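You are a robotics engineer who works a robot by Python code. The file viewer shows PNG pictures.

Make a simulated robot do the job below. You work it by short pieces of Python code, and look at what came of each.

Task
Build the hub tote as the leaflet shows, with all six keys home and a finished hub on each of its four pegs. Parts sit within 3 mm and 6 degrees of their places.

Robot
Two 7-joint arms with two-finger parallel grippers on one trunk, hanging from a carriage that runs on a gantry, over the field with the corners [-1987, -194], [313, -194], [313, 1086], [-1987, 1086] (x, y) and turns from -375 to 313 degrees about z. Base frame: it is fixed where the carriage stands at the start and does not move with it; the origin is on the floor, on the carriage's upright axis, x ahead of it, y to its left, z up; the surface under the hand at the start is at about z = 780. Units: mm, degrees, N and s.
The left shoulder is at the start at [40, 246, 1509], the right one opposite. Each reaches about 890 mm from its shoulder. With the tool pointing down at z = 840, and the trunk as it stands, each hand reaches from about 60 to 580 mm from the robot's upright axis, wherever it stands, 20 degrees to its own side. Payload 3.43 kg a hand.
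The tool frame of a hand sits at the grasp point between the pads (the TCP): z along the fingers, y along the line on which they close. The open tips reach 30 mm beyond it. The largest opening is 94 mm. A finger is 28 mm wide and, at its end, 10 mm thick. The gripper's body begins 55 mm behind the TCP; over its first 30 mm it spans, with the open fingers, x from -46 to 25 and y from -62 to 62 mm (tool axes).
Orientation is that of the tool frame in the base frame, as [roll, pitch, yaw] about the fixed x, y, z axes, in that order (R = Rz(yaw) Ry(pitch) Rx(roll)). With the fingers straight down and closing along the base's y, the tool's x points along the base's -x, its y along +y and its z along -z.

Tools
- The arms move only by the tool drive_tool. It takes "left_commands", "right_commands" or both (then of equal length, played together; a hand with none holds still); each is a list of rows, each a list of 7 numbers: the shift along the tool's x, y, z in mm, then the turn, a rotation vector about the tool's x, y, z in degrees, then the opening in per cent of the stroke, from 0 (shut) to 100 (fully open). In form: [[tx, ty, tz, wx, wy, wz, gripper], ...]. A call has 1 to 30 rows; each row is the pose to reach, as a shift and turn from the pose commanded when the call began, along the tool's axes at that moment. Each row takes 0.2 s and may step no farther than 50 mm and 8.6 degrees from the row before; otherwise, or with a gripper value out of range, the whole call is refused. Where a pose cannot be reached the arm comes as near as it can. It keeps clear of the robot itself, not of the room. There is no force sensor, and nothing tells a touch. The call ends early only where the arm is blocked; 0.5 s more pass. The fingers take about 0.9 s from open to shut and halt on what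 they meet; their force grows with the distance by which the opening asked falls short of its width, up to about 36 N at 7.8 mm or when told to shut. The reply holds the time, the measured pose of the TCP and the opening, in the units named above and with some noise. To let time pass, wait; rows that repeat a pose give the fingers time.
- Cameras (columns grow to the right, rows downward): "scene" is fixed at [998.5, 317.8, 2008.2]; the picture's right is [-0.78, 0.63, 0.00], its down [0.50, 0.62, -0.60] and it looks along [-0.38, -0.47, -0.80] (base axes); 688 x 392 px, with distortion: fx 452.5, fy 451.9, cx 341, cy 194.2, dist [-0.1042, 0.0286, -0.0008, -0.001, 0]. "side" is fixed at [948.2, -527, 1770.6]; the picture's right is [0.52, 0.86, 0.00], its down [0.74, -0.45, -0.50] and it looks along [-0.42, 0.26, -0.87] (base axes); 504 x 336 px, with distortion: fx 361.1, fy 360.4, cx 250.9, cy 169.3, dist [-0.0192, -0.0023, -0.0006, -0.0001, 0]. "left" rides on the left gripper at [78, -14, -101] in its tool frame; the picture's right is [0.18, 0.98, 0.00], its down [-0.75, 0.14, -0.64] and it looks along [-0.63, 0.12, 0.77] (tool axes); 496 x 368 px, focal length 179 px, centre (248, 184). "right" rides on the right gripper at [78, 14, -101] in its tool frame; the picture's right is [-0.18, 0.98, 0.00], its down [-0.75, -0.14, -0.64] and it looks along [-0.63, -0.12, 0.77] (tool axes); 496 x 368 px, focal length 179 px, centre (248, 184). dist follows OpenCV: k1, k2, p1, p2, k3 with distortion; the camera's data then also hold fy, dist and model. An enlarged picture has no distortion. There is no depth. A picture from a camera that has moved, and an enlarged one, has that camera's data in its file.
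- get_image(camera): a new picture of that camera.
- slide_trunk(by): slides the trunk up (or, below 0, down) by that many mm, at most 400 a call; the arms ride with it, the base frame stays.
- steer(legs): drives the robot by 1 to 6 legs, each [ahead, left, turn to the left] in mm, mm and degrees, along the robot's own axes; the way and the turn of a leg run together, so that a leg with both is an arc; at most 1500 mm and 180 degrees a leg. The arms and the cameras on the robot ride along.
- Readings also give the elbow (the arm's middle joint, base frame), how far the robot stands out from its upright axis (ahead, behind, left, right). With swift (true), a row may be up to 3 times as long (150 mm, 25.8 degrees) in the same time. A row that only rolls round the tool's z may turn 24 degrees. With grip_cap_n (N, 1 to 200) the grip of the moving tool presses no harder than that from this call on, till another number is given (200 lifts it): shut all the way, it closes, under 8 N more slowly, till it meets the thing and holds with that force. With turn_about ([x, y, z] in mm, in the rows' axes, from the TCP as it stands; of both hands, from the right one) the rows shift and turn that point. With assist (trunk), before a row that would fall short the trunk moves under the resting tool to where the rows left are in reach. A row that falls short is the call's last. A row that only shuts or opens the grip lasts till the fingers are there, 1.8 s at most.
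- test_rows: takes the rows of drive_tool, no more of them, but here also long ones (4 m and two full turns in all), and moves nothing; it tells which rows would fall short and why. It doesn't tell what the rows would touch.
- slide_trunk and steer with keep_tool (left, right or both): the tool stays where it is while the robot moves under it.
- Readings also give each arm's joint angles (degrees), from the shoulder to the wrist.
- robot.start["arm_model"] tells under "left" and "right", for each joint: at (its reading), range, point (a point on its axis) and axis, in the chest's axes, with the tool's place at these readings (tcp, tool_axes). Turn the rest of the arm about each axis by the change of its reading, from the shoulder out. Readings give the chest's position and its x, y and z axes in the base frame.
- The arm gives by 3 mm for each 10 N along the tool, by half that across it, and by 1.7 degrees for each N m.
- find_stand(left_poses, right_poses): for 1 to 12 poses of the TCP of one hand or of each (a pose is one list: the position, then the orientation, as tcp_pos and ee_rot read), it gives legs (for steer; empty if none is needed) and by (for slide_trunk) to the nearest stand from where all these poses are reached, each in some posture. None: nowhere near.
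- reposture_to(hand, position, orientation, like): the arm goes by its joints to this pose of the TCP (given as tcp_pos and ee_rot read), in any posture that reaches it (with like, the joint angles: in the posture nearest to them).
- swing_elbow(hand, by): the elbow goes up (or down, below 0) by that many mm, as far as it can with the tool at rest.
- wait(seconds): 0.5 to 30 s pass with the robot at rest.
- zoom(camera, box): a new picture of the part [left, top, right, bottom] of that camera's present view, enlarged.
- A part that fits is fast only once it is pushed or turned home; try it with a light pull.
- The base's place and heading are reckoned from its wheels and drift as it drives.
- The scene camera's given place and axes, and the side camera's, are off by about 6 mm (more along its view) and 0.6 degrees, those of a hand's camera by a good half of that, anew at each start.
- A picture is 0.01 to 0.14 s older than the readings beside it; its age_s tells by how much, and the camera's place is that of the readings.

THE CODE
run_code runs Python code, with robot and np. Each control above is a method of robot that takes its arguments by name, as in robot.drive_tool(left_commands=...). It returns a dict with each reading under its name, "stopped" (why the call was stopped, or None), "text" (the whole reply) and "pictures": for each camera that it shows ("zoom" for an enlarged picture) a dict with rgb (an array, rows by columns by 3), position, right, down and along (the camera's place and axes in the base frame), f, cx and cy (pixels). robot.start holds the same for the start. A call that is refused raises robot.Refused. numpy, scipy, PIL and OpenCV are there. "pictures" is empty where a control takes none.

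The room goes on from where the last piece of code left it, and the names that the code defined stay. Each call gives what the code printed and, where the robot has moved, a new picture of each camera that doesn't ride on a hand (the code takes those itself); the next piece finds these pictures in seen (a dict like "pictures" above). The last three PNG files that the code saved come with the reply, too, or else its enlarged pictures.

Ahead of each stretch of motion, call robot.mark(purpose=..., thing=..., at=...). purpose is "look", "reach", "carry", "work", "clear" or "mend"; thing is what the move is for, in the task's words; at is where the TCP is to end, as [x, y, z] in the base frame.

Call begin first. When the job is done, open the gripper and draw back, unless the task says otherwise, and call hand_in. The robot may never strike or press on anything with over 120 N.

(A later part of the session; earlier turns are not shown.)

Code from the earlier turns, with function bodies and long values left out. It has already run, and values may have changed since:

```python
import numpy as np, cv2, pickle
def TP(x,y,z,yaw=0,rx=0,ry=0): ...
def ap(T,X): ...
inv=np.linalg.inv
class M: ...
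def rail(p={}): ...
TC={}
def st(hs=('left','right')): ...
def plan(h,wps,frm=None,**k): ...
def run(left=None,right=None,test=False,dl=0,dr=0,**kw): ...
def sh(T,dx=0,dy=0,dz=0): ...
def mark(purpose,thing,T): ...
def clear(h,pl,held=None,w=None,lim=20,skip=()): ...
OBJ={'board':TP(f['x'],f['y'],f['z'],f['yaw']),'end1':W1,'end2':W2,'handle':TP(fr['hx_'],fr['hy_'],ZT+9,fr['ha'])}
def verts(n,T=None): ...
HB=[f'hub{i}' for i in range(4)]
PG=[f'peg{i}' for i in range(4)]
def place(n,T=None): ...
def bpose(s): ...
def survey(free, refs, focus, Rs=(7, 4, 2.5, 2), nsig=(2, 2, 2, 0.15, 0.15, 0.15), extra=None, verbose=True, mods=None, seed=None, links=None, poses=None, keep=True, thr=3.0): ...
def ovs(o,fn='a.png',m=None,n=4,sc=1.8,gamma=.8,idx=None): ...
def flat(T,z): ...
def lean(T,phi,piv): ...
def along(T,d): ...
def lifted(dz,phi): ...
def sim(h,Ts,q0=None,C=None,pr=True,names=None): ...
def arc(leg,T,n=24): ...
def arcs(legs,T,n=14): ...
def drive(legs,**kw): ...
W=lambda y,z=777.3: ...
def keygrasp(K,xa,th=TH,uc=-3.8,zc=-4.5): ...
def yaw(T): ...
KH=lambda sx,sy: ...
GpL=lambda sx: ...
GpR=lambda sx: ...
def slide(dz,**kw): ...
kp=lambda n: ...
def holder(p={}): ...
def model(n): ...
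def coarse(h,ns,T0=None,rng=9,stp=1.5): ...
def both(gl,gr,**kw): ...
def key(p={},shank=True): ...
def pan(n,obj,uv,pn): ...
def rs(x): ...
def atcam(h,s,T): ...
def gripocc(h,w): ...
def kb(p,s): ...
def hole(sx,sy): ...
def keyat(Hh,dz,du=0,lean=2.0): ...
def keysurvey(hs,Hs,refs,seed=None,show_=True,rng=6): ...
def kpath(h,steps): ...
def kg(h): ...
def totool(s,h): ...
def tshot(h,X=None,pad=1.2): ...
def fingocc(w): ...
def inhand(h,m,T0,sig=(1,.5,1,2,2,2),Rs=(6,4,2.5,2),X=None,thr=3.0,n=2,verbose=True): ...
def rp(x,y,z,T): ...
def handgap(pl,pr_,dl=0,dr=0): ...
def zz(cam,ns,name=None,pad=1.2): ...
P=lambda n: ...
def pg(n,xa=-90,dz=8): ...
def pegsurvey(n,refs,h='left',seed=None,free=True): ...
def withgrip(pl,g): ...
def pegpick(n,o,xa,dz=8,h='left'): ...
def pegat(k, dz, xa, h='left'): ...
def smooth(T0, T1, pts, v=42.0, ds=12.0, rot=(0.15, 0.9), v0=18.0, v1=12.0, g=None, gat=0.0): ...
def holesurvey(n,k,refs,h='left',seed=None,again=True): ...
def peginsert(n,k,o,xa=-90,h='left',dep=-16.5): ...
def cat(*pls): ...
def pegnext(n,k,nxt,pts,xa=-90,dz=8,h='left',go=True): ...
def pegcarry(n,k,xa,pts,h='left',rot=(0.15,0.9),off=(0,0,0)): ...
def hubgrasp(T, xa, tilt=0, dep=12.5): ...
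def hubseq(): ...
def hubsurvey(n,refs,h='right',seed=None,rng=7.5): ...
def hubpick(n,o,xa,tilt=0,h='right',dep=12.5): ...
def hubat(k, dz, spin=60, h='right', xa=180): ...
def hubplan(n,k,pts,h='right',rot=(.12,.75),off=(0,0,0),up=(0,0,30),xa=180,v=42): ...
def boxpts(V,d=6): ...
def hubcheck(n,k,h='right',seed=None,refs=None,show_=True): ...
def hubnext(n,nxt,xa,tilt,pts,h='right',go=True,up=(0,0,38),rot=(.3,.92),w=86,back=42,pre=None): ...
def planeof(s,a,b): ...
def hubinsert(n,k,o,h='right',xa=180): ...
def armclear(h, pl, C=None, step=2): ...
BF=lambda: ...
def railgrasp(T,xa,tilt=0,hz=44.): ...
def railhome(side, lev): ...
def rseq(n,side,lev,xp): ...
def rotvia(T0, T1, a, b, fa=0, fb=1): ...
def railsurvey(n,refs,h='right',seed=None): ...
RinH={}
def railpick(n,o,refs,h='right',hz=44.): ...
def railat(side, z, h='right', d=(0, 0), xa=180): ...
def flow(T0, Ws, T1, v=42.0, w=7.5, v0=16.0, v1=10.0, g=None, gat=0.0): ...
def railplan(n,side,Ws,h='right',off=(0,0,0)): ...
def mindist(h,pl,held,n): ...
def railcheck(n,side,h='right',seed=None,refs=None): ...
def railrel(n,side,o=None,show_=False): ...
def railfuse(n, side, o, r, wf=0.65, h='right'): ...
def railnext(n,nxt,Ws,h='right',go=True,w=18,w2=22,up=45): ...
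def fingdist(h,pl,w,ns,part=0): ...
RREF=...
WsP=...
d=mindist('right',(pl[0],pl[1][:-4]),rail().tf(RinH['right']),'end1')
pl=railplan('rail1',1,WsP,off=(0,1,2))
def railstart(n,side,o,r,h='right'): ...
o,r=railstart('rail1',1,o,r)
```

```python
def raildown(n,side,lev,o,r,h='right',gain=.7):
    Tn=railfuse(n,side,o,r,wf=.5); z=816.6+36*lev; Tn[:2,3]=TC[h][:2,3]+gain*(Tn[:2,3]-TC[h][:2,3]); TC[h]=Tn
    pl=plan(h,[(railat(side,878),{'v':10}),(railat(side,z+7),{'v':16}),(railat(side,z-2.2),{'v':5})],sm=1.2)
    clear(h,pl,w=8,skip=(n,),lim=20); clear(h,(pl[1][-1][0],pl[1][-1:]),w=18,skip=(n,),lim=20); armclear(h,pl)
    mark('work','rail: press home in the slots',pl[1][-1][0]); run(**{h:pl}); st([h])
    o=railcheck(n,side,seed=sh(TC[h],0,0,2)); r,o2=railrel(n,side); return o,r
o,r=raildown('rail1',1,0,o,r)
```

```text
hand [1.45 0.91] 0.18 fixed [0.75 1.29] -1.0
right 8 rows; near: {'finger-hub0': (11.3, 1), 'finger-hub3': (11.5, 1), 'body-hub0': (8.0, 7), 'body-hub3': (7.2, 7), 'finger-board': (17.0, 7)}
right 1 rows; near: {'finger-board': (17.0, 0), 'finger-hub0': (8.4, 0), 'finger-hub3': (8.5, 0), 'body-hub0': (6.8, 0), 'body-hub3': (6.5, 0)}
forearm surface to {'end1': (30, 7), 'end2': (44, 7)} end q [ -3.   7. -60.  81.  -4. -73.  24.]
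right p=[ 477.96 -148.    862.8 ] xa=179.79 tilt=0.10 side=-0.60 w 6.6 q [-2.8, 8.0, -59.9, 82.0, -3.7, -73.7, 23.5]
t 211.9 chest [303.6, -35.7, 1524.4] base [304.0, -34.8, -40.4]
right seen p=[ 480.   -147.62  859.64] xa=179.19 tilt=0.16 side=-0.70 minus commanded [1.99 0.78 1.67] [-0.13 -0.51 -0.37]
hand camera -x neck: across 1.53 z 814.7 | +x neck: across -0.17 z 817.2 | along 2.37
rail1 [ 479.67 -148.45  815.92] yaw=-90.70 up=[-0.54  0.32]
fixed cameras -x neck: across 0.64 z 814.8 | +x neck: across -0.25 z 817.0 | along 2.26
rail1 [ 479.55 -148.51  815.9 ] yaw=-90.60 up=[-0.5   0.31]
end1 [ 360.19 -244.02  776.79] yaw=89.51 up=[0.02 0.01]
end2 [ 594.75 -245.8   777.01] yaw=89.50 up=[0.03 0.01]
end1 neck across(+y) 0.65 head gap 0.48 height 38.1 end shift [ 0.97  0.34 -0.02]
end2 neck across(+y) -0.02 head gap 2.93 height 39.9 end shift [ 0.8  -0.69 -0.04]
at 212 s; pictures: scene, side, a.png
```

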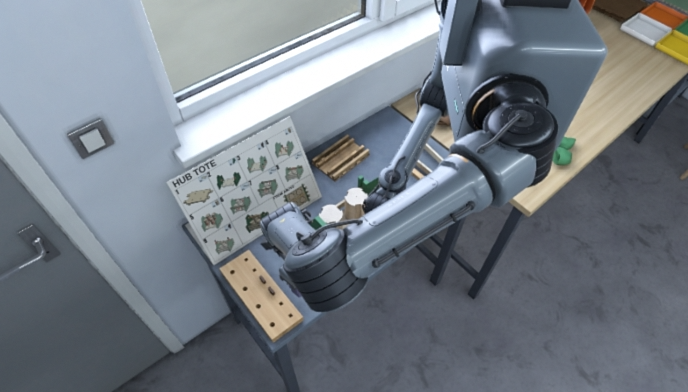

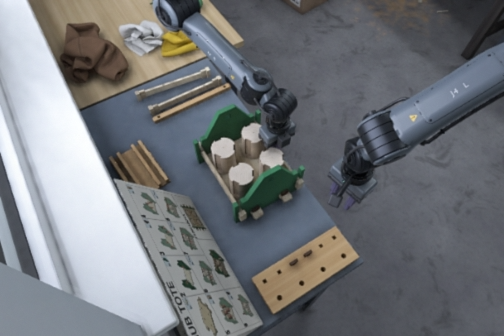

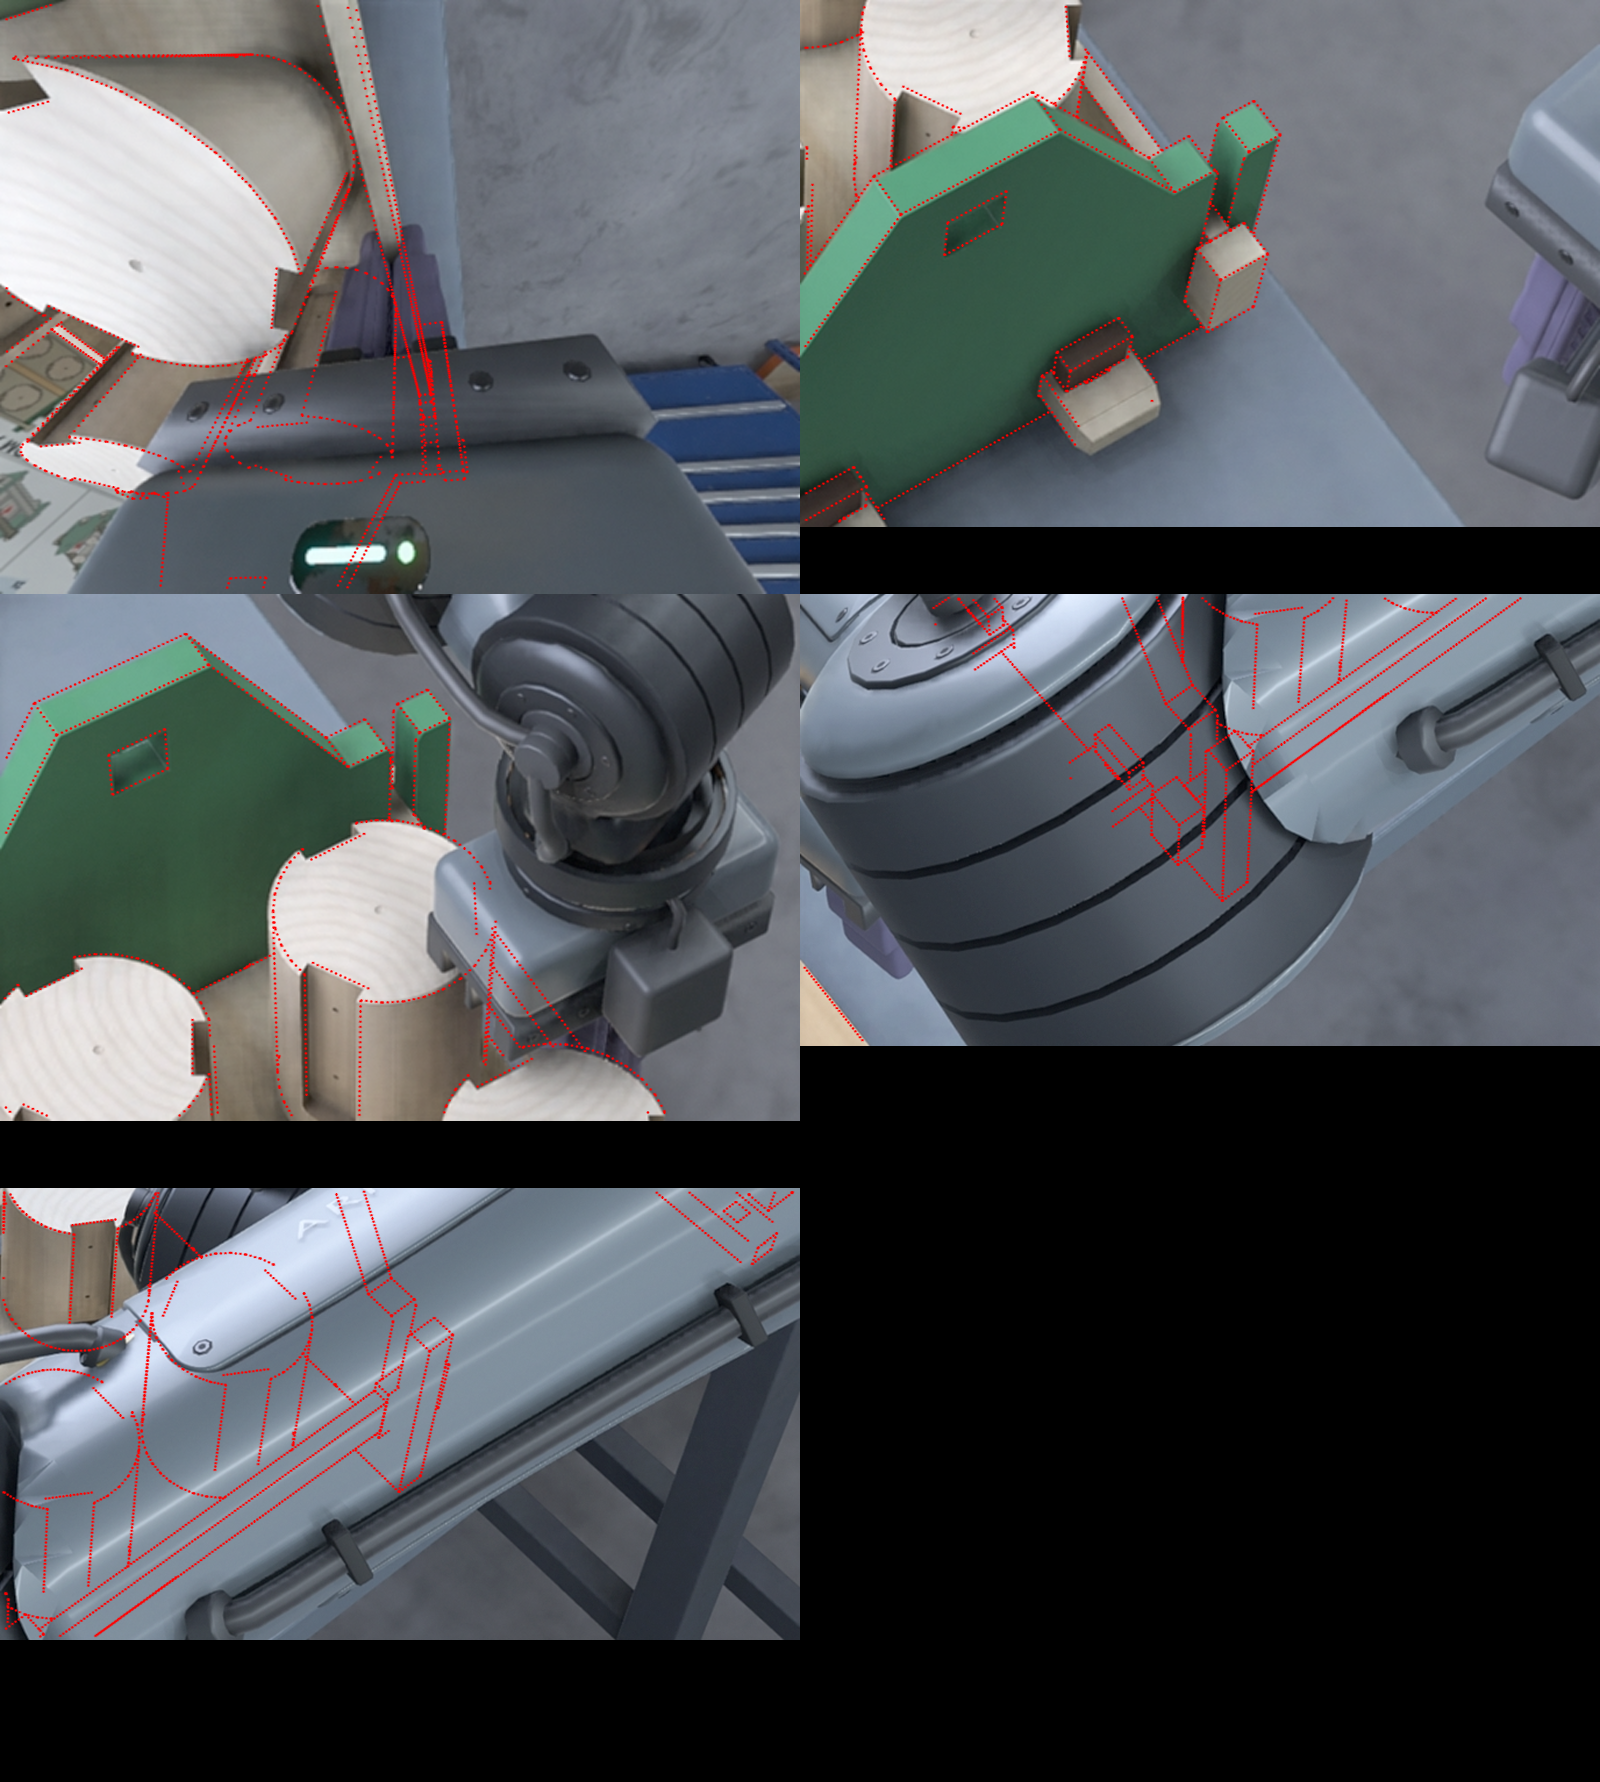

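```python
TC['right']=sh(TC['right'],1.2,0.4,0); T=railhome(1,0); T[:2,3]+=[2,0.2]; OBJ['rail1']=T
Ws=[(477,-139,932,180),(445,-132,954,183),(365,-134,962,195),(250,-178,948,226),(125,-252,900,263)]
pl=railnext('rail1','rail2',Ws,go=False,up=40); d=fingdist('right',pl,18,['hub0','hub3','rail1','end1']); print(d); armclear('right',pl)
if min(d.values())>4:
    railnext('rail1','rail2',Ws,up=40); RREF=['rail3','handle','end1','key0','key1']; o=railsurvey('rail2',RREF); oR=o
    TOTE=['board','end1','end2','rail0','rail1']+HB
    ot=survey({n:(1,1,.2,0,0,.3 if n not in HB else 2) for n in TOTE},['holder','rail3','handle','key2','key3'],{'side':[verts('end1'),verts('end2'),np.concatenate([verts(n) for n in HB])],'scene':[np.r_[verts('end1'),verts('hub1')]]},Rs=(4,2.5,2),verbose=False,keep=False)
    for n in TOTE: print(n,ot[n][:3,3]-P(n))
    ovs(ot,'b.png',m=sum([model(n).tf(ot[n]) for n in TOTE],M()))
```

```text
right 18 rows; near: {'finger-board': (22.4, 0), 'finger-hub0': (9.3, 2), 'finger-rail1': (4.7, 0), 'finger-hub3': (7.8, 0), 'body-hub0': (7.8, 0), 'body-hub3': (5.8, 0), 'finger-end1': (23.0, 6), 'finger-rail2': (24.0, 17)}
right 3 rows; near: {'finger-rail2': (7.0, 2), 'finger-handle': (5.8, 2), 'finger-table': (13.0, 2)}
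test 18 rows: every row is in reach
{'hub0': np.float64(9.6), 'hub3': np.float64(7.8), 'rail1': np.float64(4.7), 'end1': np.float64(25.3)}
forearm surface to {'end1': (35, 0), 'end2': (43, 0)} end q [  16.   59. -119.  104.   12.  -43.  -34.]
right 18 rows; near: {'finger-board': (22.4, 0), 'finger-hub0': (9.3, 2), 'finger-rail1': (4.7, 0), 'finger-hub3': (7.8, 0), 'body-hub0': (7.8, 0), 'body-hub3': (5.8, 0), 'finger-end1': (23.0, 6), 'finger-rail2': (24.0, 17)}
right 3 rows; near: {'finger-rail2': (7.0, 2), 'finger-handle': (5.8, 2), 'finger-table': (13.0, 2)}
test 18 rows: every row is in reach
right p=[  99.05 -271.57  862.2 ] xa=-90.01 tilt=0.20 side=-0.40 w 21.8 q [19.5, 59.0, -123.3, 104.2, 13.2, -42.5, -32.9]
t 216.9 chest [304.0, -35.5, 1523.9] base [304.0, -34.8, -40.4]
right coarse (np.float64(12.660604144461281), array([ 0. ,  1.5, -1.5]))
rail2 [  99.54 -269.96  776.6 ] yaw=-0.12 up=[0. 0.]
right seen p=[  99.21 -270.28  859.48] xa=-90.00 tilt=0.12 side=-0.35 minus commanded [-0.42 -0.34 -1.12] [ 0.12 -0.35  0.12]
board [ 476.85 -245.4   810.86] yaw=-90.42 up=[0.02 0.02]
end1 [ 359.34 -244.24  776.79] yaw=89.53 up=[0.02 0.01]
end2 [ 594.33 -245.97  777.08] yaw=89.67 up=[0.03 0.01]
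rail0 [ 476.77 -341.37  816.57] yaw=-90.47 up=[-0.04 -0.06]
rail1 [ 478.94 -149.09  816.78] yaw=-90.37 up=[0. 0.]
hub0 [ 427.47 -194.88  905.43] yaw=59.95 up=[0.07 0.13]
hub1 [ 427.23 -295.93  905.75] yaw=60.10 up=[0.11 0.13]
hub2 [ 527.59 -295.03  905.43] yaw=60.71 up=[0. 0.]
hub3 [ 528.47 -195.35  905.82] yaw=179.80 up=[-0.02  0.06]
board [ 0.25 -0.67 -0.02]
end1 [ 0.11  0.12 -0.01]
end2 [ 0.38 -0.85  0.03]
rail0 [-0.21 -0.27  0.02]
rail1 [-0.46 -0.66 -0.02]
hub0 [-0.41 -1.61  0.01]
hub1 [ 0.54 -0.78 -0.17]
hub2 [ 0.61 -1.04 -0.07]
hub3 [ 1.17 -0.97 -0.04]
at 217 s; pictures: scene, side, a.png, b.png
```

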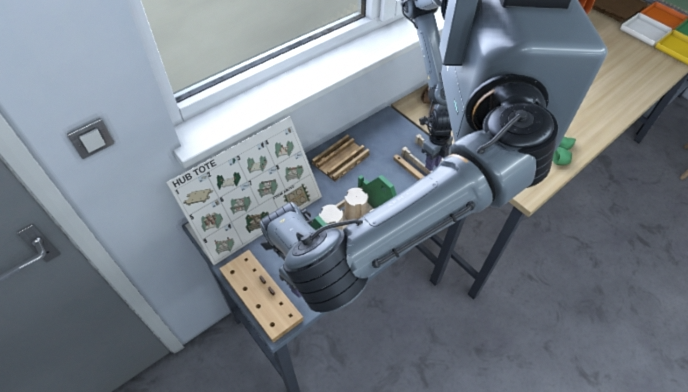

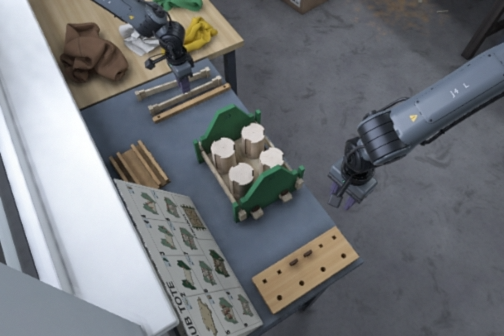

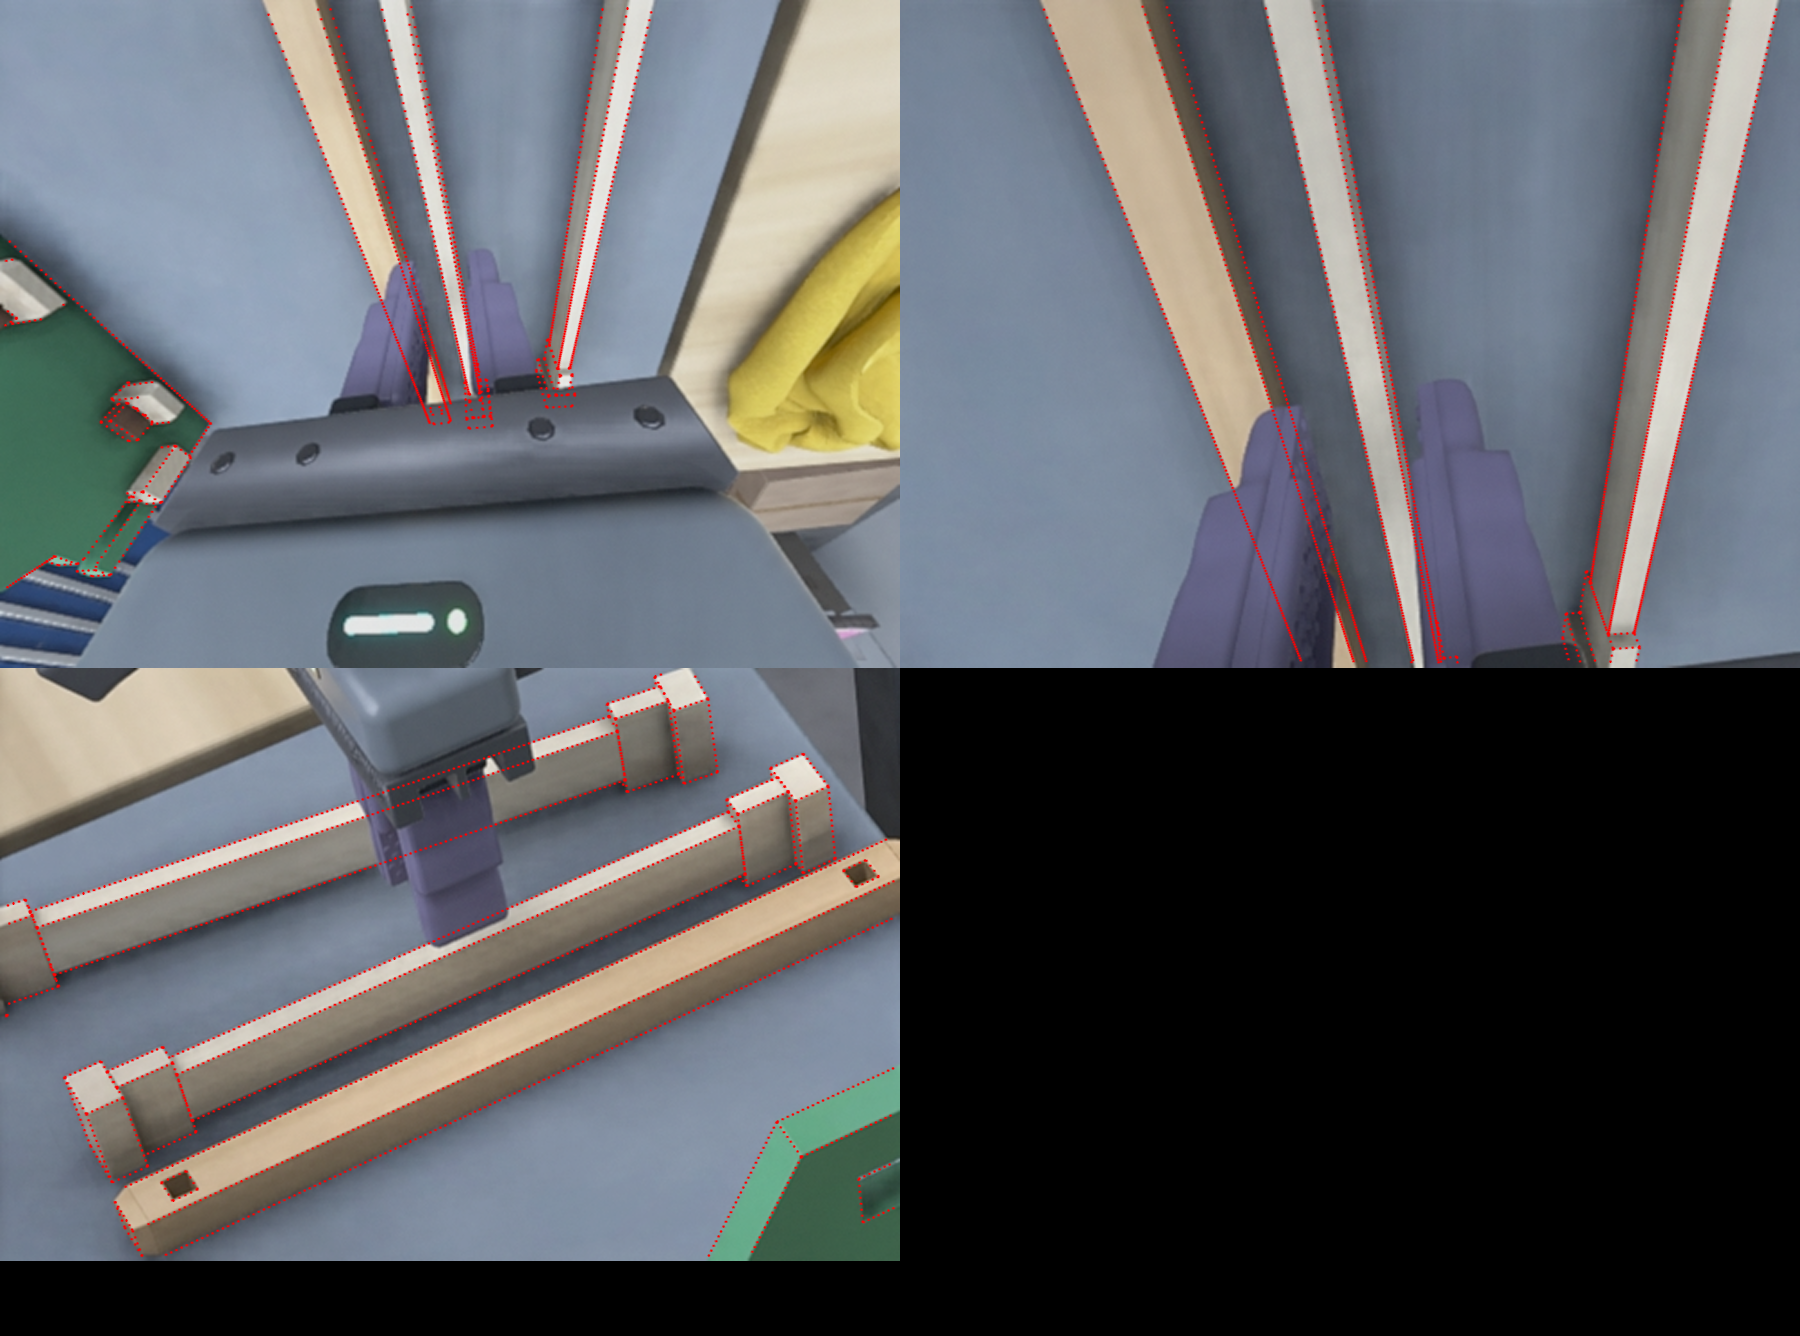

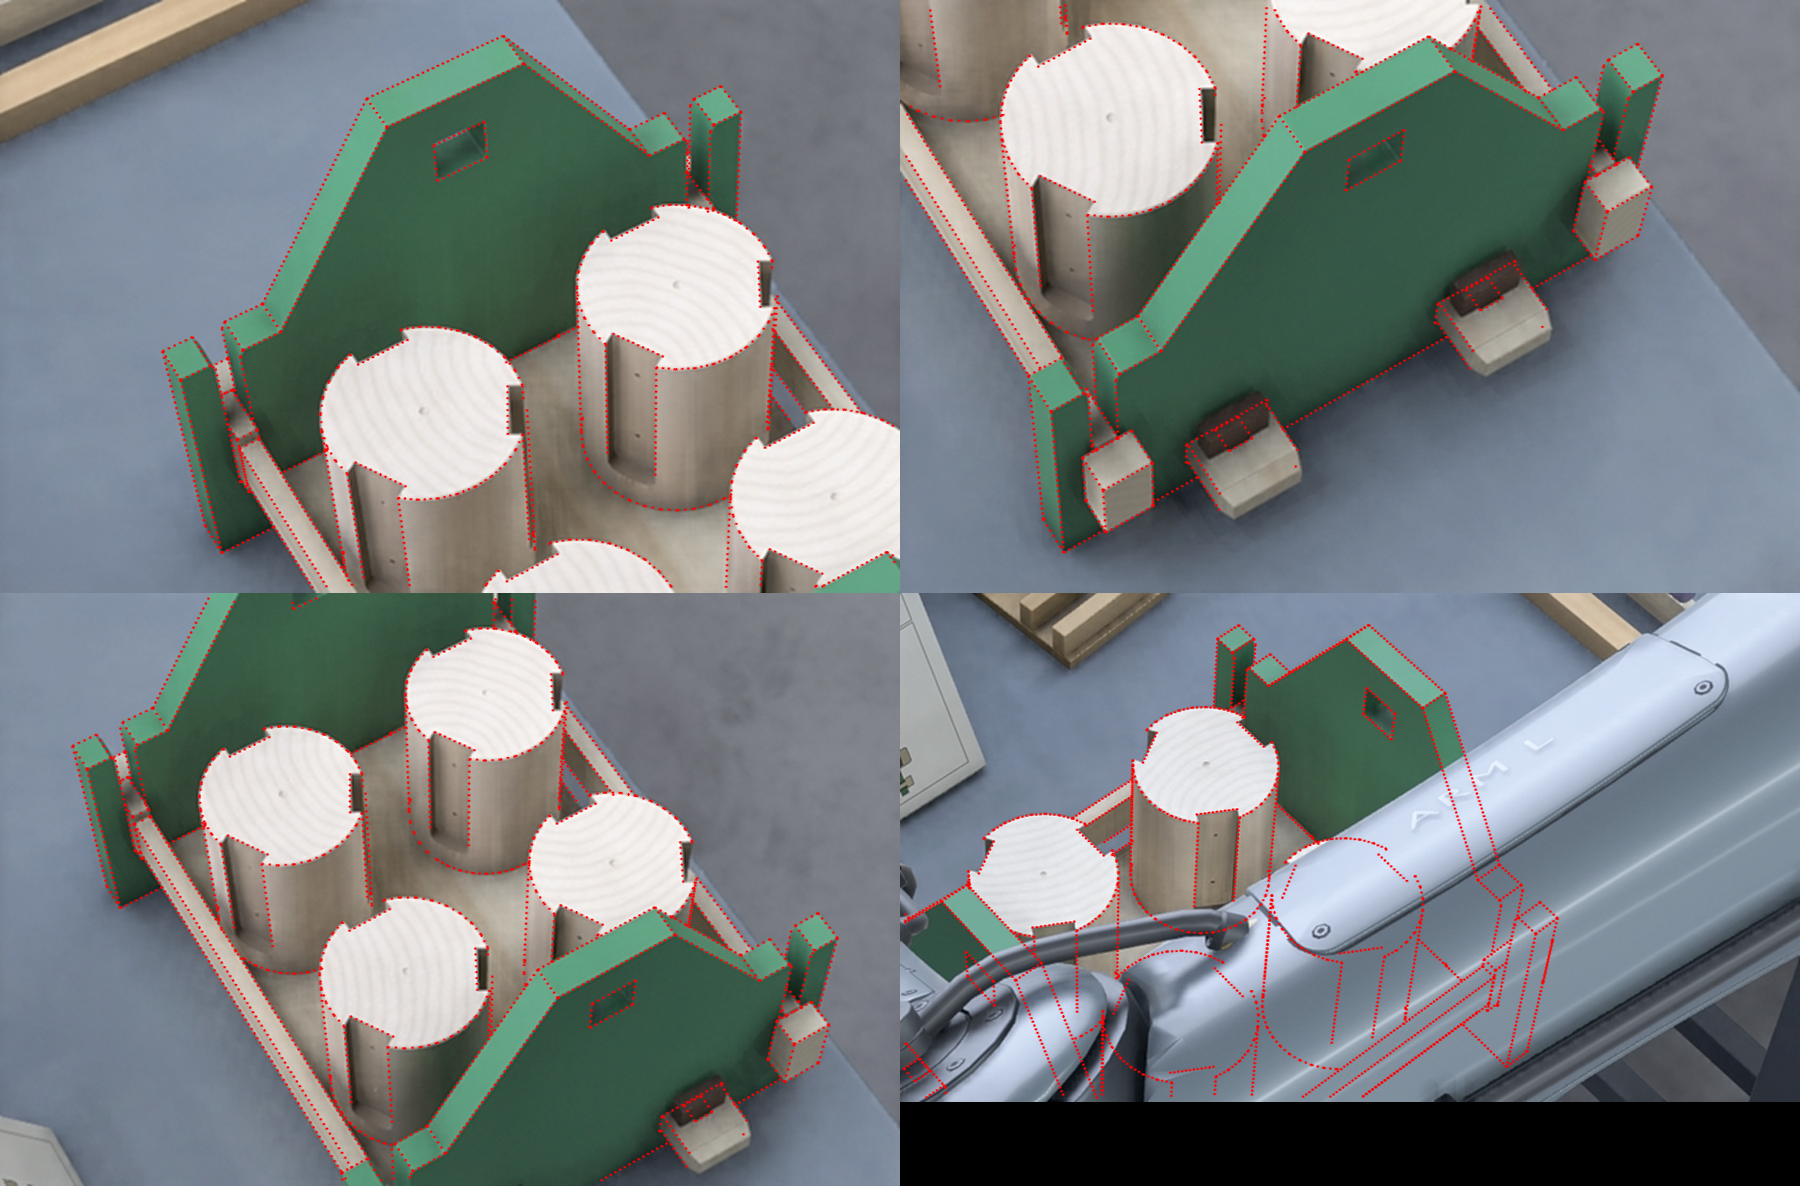

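```python
dB=ot['board']@inv(OBJ['board'])
for n in PG+['key0','key1','key4','key5']: place(n,sh(OBJ[n],*(ap(dB,P(n))-P(n))))
for n in TOTE: place(n,flat(ot[n],ot[n][2,3]))
HOLE={k:BF()@TP(sx*50,sy*50,0) for k,(sx,sy) in dict(A=(1,-1),B=(1,1),C=(-1,-1),D=(-1,1)).items()}
o=railpick('rail2',oR,RREF+['rail1'])
WsP=[(112,-250,890,262),(150,-205,928,238),(212,-162,957,210),(285,-142,968,185),(385,-140,968,179.5),(460,-146,962,179.5)]
pl=railplan('rail2',1,WsP,off=(-1,1.5,0)); d=mindist('right',(pl[0],pl[1][:-4]),rail().tf(RinH['right']),'end1'); print(d); armclear('right',pl)
```

```text
right 5 rows; near: {'finger-rail2': (7.0, 4), 'finger-handle': (5.9, 4), 'finger-table': (13.0, 4)}
right p=[  97.75 -271.37  824.3 ] xa=-90.00 tilt=-0.00 side=0.40 w 6.8 q [17.3, 53.8, -121.2, 95.7, 10.4, -40.1, -29.1]
t 218.8 chest [303.9, -35.6, 1523.9] base [304.0, -34.8, -40.4]
rail2 [  98.43 -269.7   776.75] yaw=-0.10 up=[0.35 0.05]
right seen p=[  98.82 -270.46  821.37] xa=-90.06 tilt=-0.08 side=0.39 minus commanded [-0.72 -0.5   0.77] [-0.08  0.39  0.06]
rail in hand (world fit) [-0.82  0.09 44.62] axis [-1. -0. -0.] up [ 0.  0. -1.]
n [87, 87] med|r| 0.11 x=0.08(0.11) y=0.00(0.00) z=-0.13(0.29) a=0.14(0.29) b=-0.04(0.16) c=-0.04(0.09)
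rail in hand [-0.82  0.01 44.75] axis [-57.3   -0.08  -0.17] up [  0.17   0.08 -57.3 ]
p=[ 475.87 -147.88  949.75] xa=179.66 tilt=-0.17 side=0.08
right 21 rows; near: {'finger-table': (18.4, 0), 'finger-handle': (13.7, 0), 'held-table': (3.5, 0), 'held-handle': (16.2, 1), 'held-end1': (10.2, 20), 'held-hub0': (9.2, 20), 'held-hub3': (8.7, 20), 'held-end2': (9.9, 20), 'finger-hub0': (14.3, 20), 'finger-hub3': (17.7, 20)}
test 21 rows: every row is in reach
20.464531723918185
forearm surface to {'end1': (98, 20), 'end2': (98, 20)} end q [ -7.  10. -59. 100.   6. -88.  14.]
at 219 s; pictures: scene, side, a.png, b.png
```

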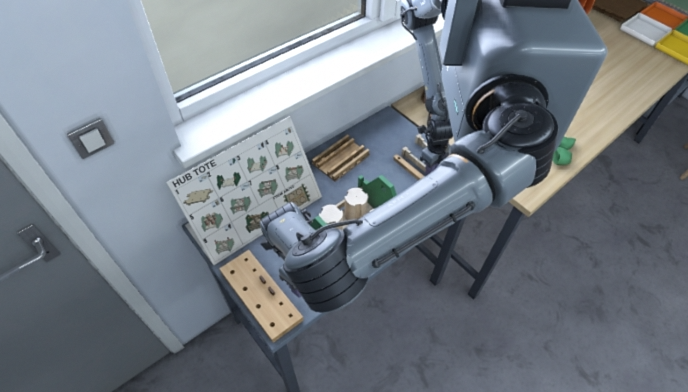

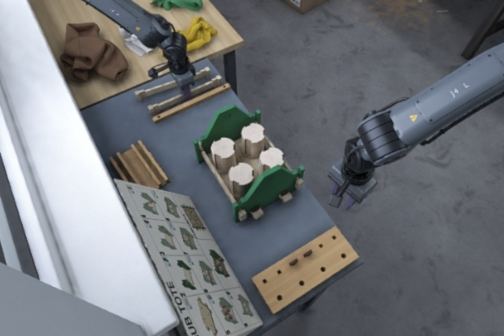

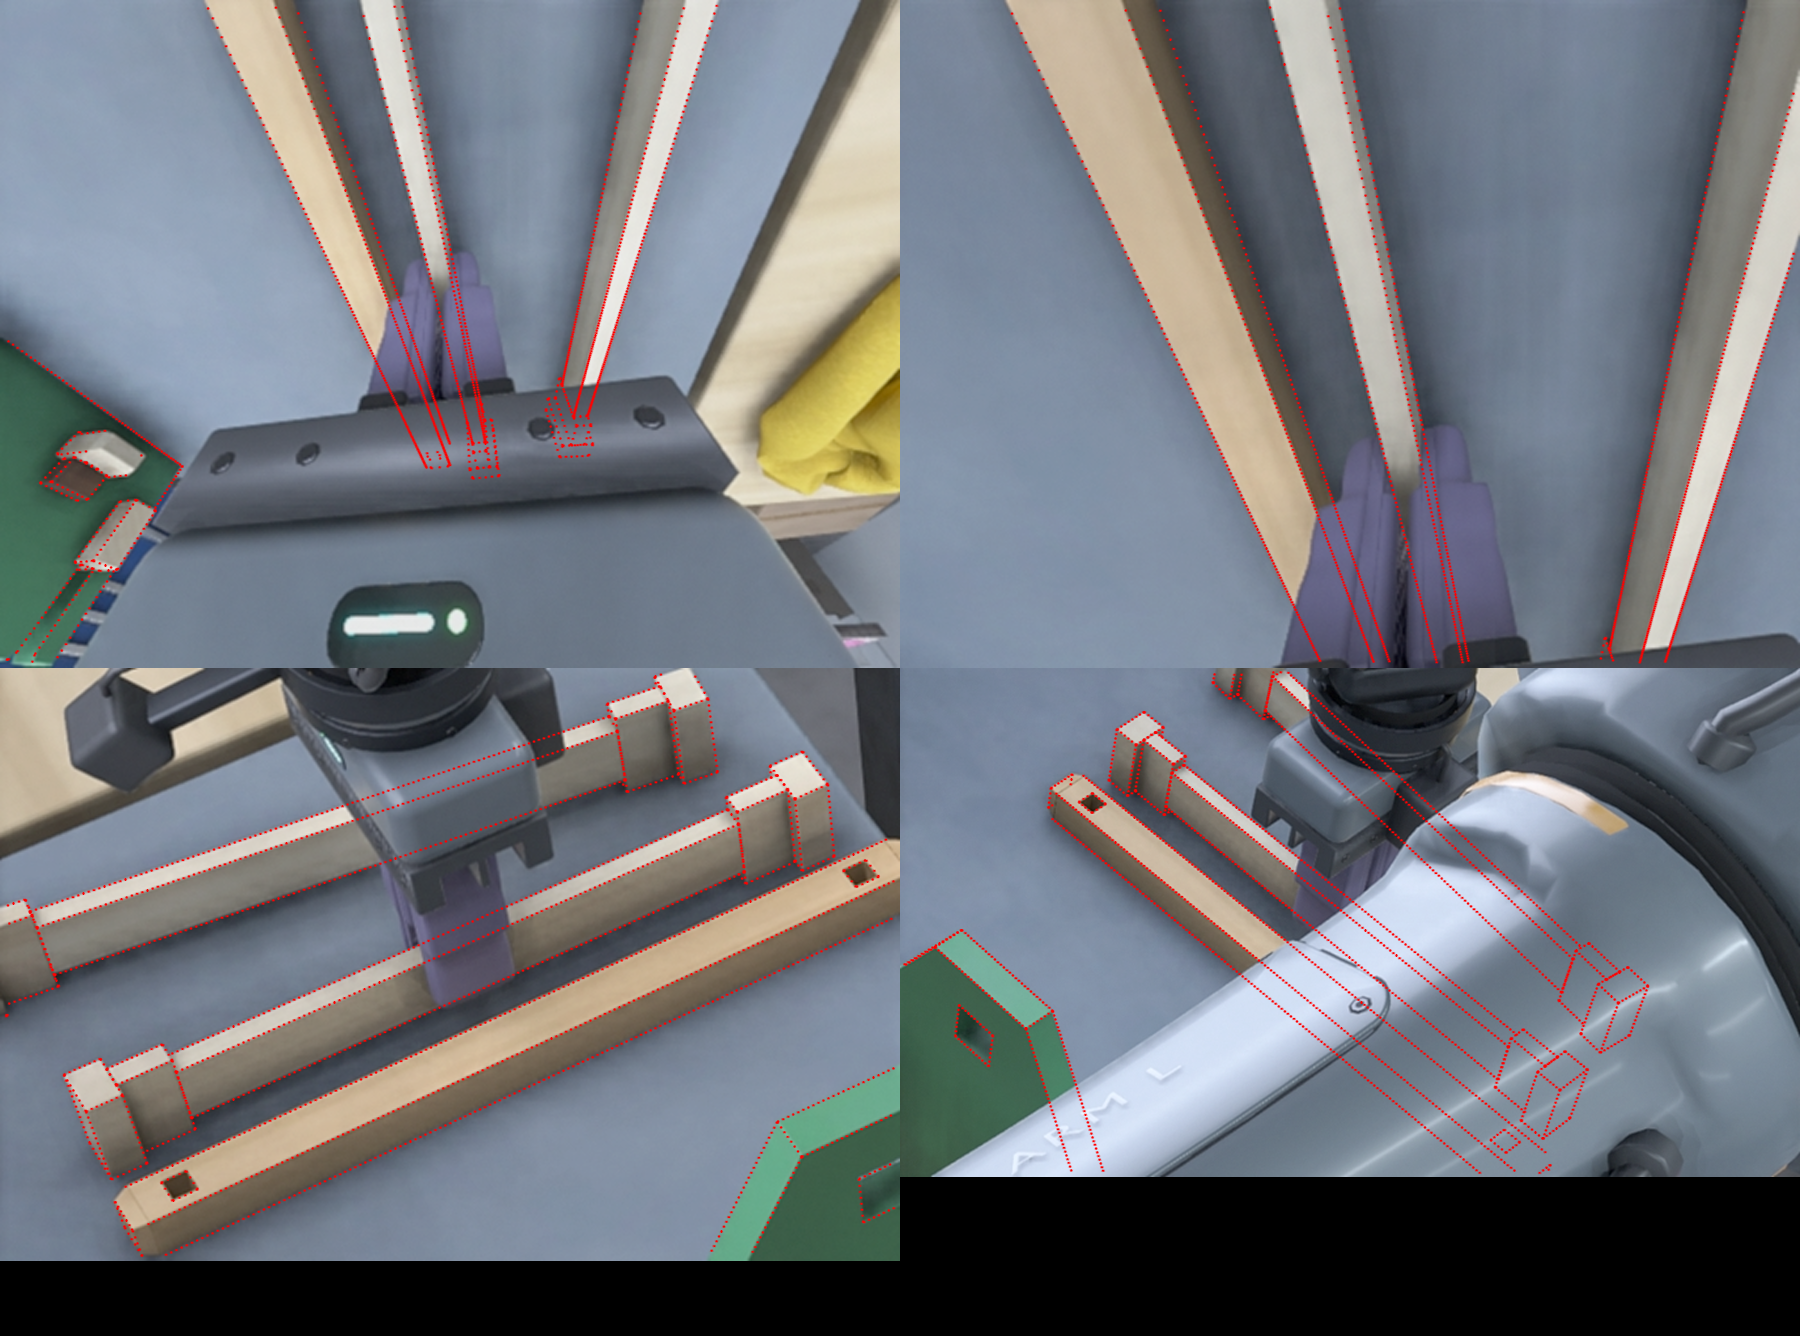

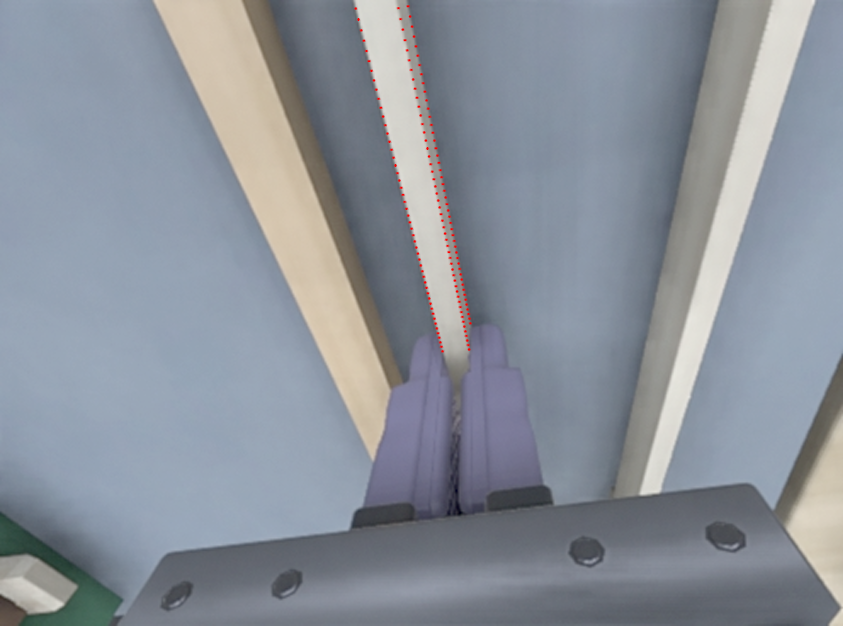

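```python
mark('carry','rail',pl[1][-1][0]); run(right=pl); st(['right']); o=railcheck('rail2',1); r,o2=railrel('rail2',1)
```

```text
right p=[ 474.86 -149.3   953.6 ] xa=179.69 tilt=0.20 side=-0.20 w 6.8 q [-6.2, 10.8, -61.6, 100.6, 15.9, -88.0, 6.0]
t 223.3 chest [304.0, -35.6, 1523.9] base [304.0, -34.8, -40.4]
right coarse (np.float64(12.397701203671755), array([ 1.5, -3. ,  1.5]))
right seen p=[ 476.76 -149.74  950.89] xa=179.67 tilt=0.08 side=-0.07 minus commanded [ 0.89 -1.86  1.14] [-0.16 -0.25  0.01]
hand camera -x neck: across -0.55 z 905.1 | +x neck: across -0.54 z 906.8 | along 0.09
rail2 [ 477.25 -149.2   906.01] yaw=-90.47 up=[-0.31 -0.22]
fixed cameras -x neck: across 0.20 z 905.4 | +x neck: across 0.01 z 906.6 | along -0.31
rail2 [ 477.1  -149.05  905.98] yaw=-90.47 up=[-0.28 -0.29]
end1 [ 359.27 -244.09  776.8 ] yaw=89.53 up=[0. 0.]
end2 [ 594.29 -245.84  777.08] yaw=89.67 up=[0. 0.]
end1 neck across(+y) -0.09 head gap 1.94 height 128.6 end shift [-0.07  0.15  0.  ]
end2 neck across(+y) -0.28 head gap 1.25 height 129.5 end shift [-0.04  0.13 -0.  ]
at 223 s; pictures: scene, side, a.png
```

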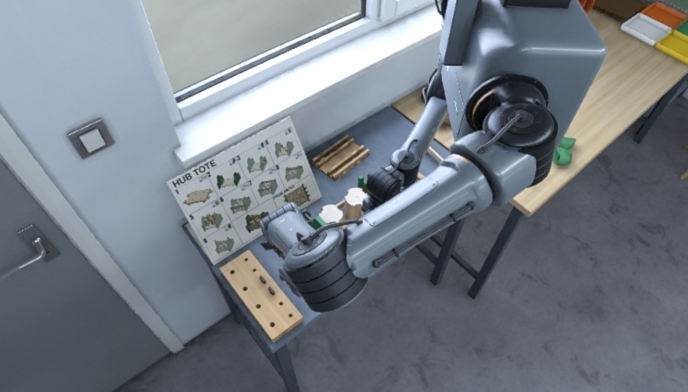

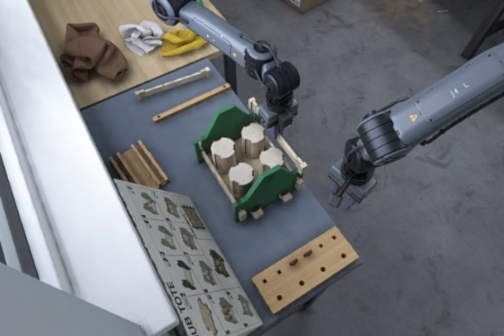

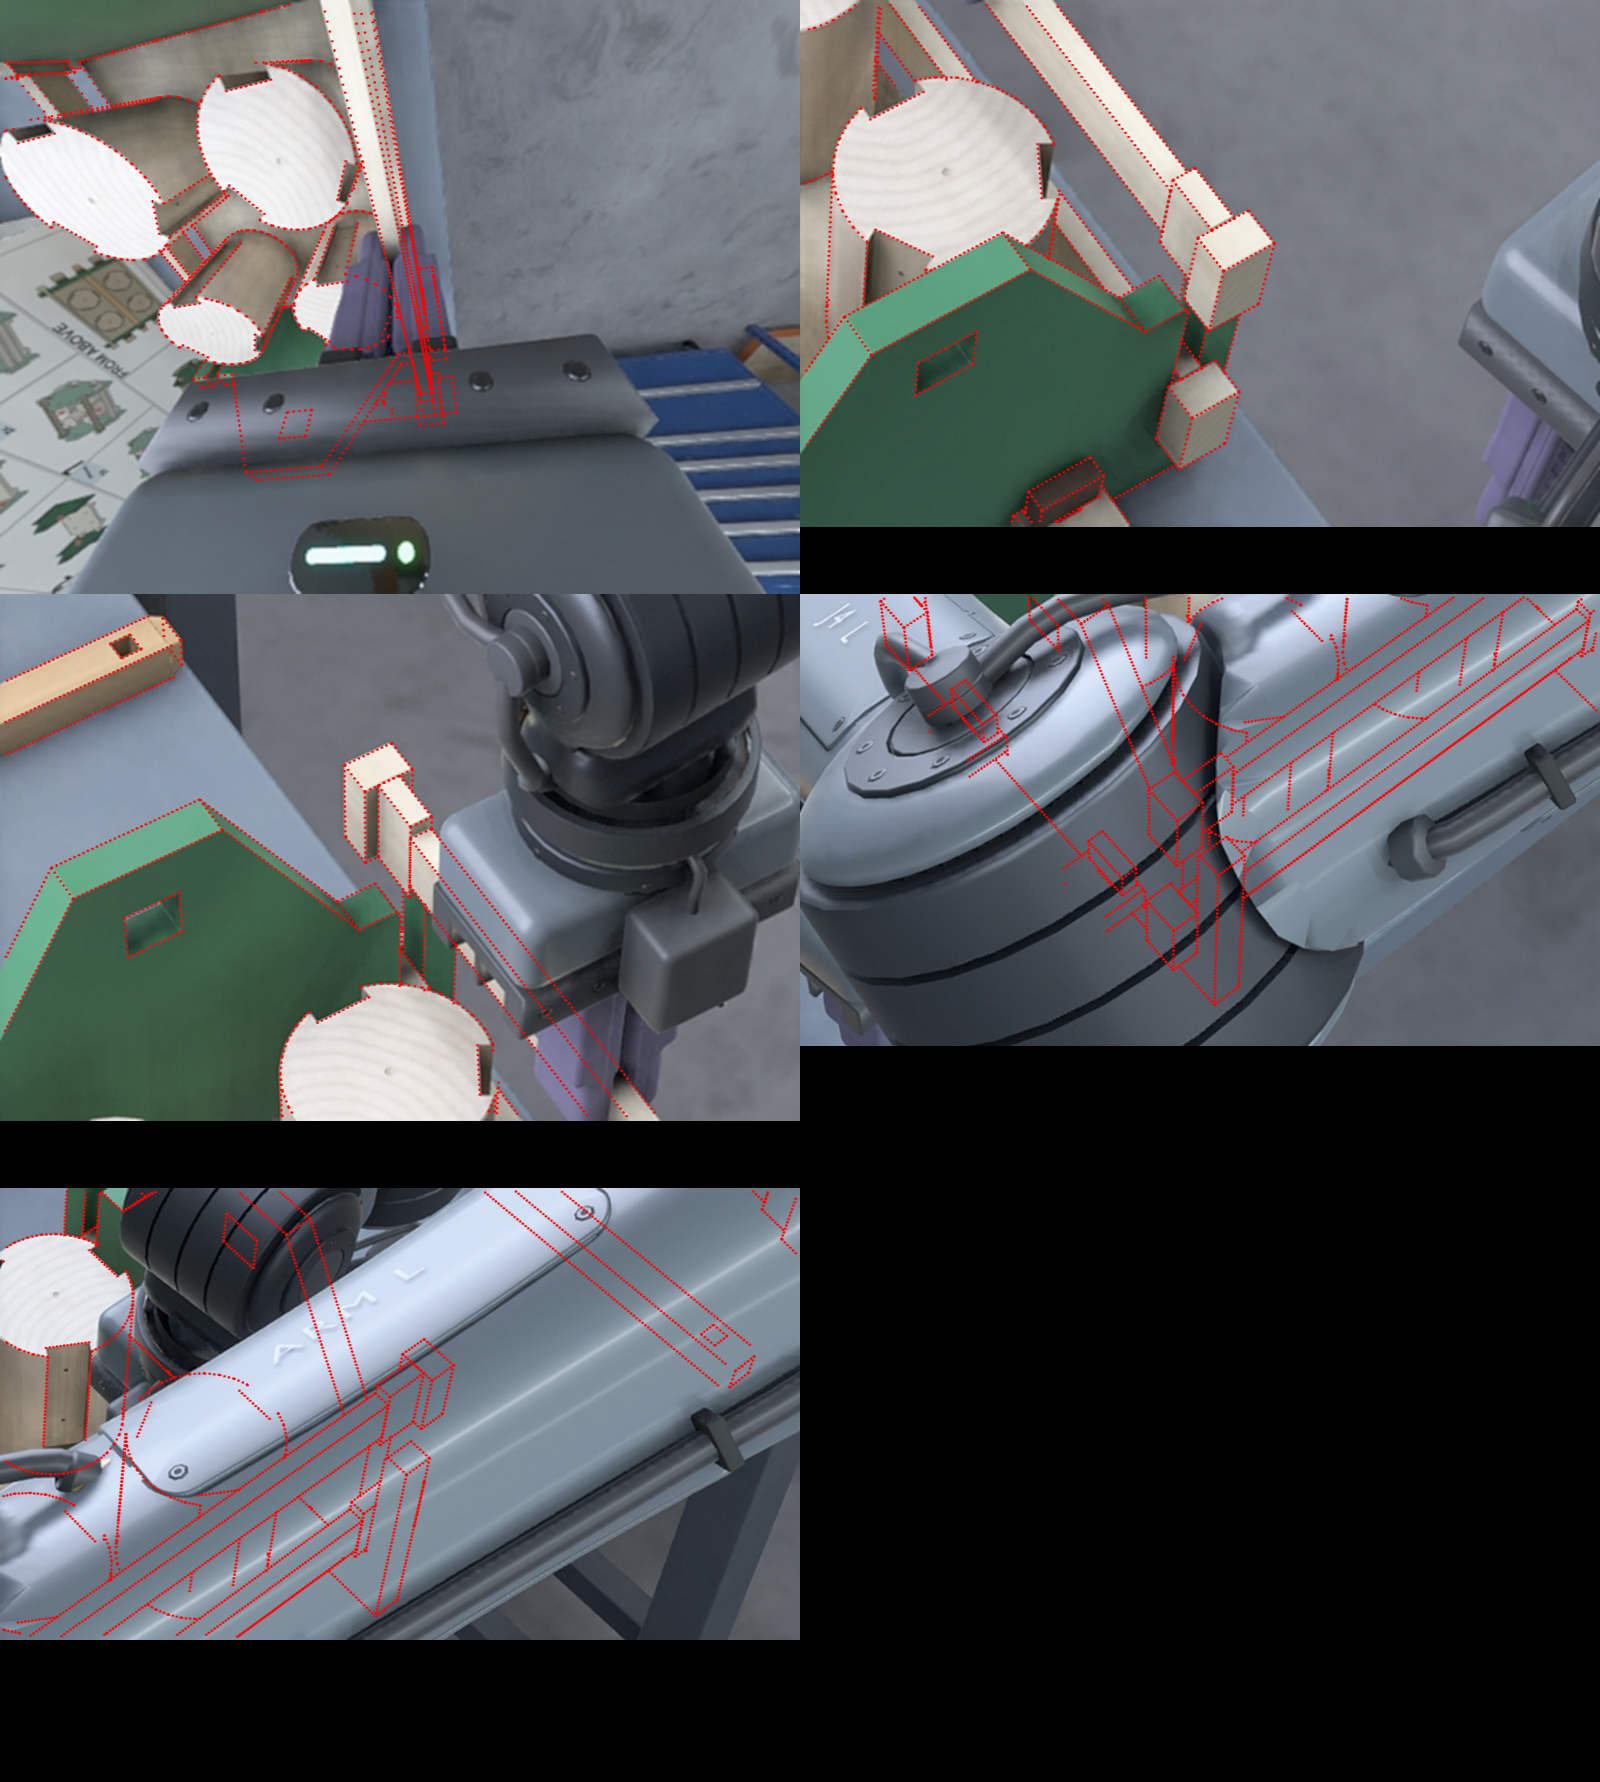

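```python
o,r=railstart('rail2',1,o,r)
if abs(r[:,2]-111).max()<2.5: o,r=raildown('rail2',1,1,o,r)
else: print('CHECK')
```

```text
hand [-0.55 -0.54] 0.09 fixed [-0.09 -0.28] -0.35
right p=[ 476.56 -150.4   934.3 ] xa=179.69 tilt=-0.20 side=0.20 w 6.8 q [-7.2, 9.3, -59.6, 96.8, 15.0, -85.2, 4.9]
t 224.6 chest [303.9, -35.6, 1523.9] base [304.0, -34.8, -40.4]
right seen p=[ 477.62 -149.67  931.48] xa=179.68 tilt=-0.23 side=0.13 minus commanded [ 0.62 -0.51 -1.43] [ 0.25 -0.1   0.02]
hand camera -x neck: across -0.34 z 885.9 | +x neck: across -0.23 z 886.9 | along 0.70
rail2 [ 478.01 -148.86  886.48] yaw=-90.45 up=[ 0.04 -0.5 ]
fixed cameras -x neck: across 0.51 z 886.6 | +x neck: across 0.39 z 886.4 | along 0.45
rail2 [ 477.9  -148.8   886.49] yaw=-90.44 up=[ 0.15 -0.57]
end1 [ 359.23 -244.07  776.8 ] yaw=89.53 up=[0. 0.]
end2 [ 594.22 -245.86  777.08] yaw=89.67 up=[0. 0.]
end1 neck across(+y) 0.08 head gap 1.10 height 110.0 end shift [-0.11  0.18  0.  ]
end2 neck across(+y) 0.06 head gap 2.13 height 109.1 end shift [-0.12  0.11  0.  ]
hand [-0.34 -0.23] 0.7 fixed [0.08 0.06] 0.51
right 6 rows; near: {'finger-hub0': (11.6, 5), 'finger-hub3': (13.2, 1), 'finger-rail1': (18.5, 5)}
right 1 rows; near: {'finger-hub0': (8.5, 0), 'finger-rail1': (18.5, 0), 'finger-hub3': (10.2, 0)}
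forearm surface to {'end1': (52, 5), 'end2': (51, 5)} end q [ -7.   7. -58.  89.  14. -79.   5.]
right p=[ 475.66 -148.7   900.7 ] xa=179.70 tilt=-0.10 side=-0.40 w 6.8 q [-7.4, 7.8, -58.8, 90.2, 14.3, -79.6, 4.9]
t 226.3 chest [303.8, -35.7, 1524.0] base [304.0, -34.8, -40.4]
right seen p=[ 476.78 -148.55  897.45] xa=179.67 tilt=-0.19 side=-0.23 minus commanded [-0.34  0.53  1.99] [ 0.   -0.3   0.02]
hand camera -x neck: across 0.58 z 851.4 | +x neck: across 0.75 z 853.1 | along -0.11
rail2 [ 477.2  -148.06  852.35] yaw=-90.44 up=[-0.07 -0.18]
fixed cameras -x neck: across 1.27 z 852.2 | +x neck: across 1.21 z 852.5 | along -0.36
rail2 [ 477.07 -148.07  852.37] yaw=-90.36 up=[ 0.03 -0.21]
end1 [ 359.34 -244.1   776.8 ] yaw=89.53 up=[0. 0.]
end2 [ 594.37 -245.83  777.08] yaw=89.67 up=[0. 0.]
end1 neck across(+y) 0.67 head gap 2.05 height 75.6 end shift [0.01 0.14 0.  ]
end2 neck across(+y) 0.93 head gap 1.15 height 75.2 end shift [ 0.03  0.14 -0.  ]
at 226 s; pictures: scene, side, a.png
```

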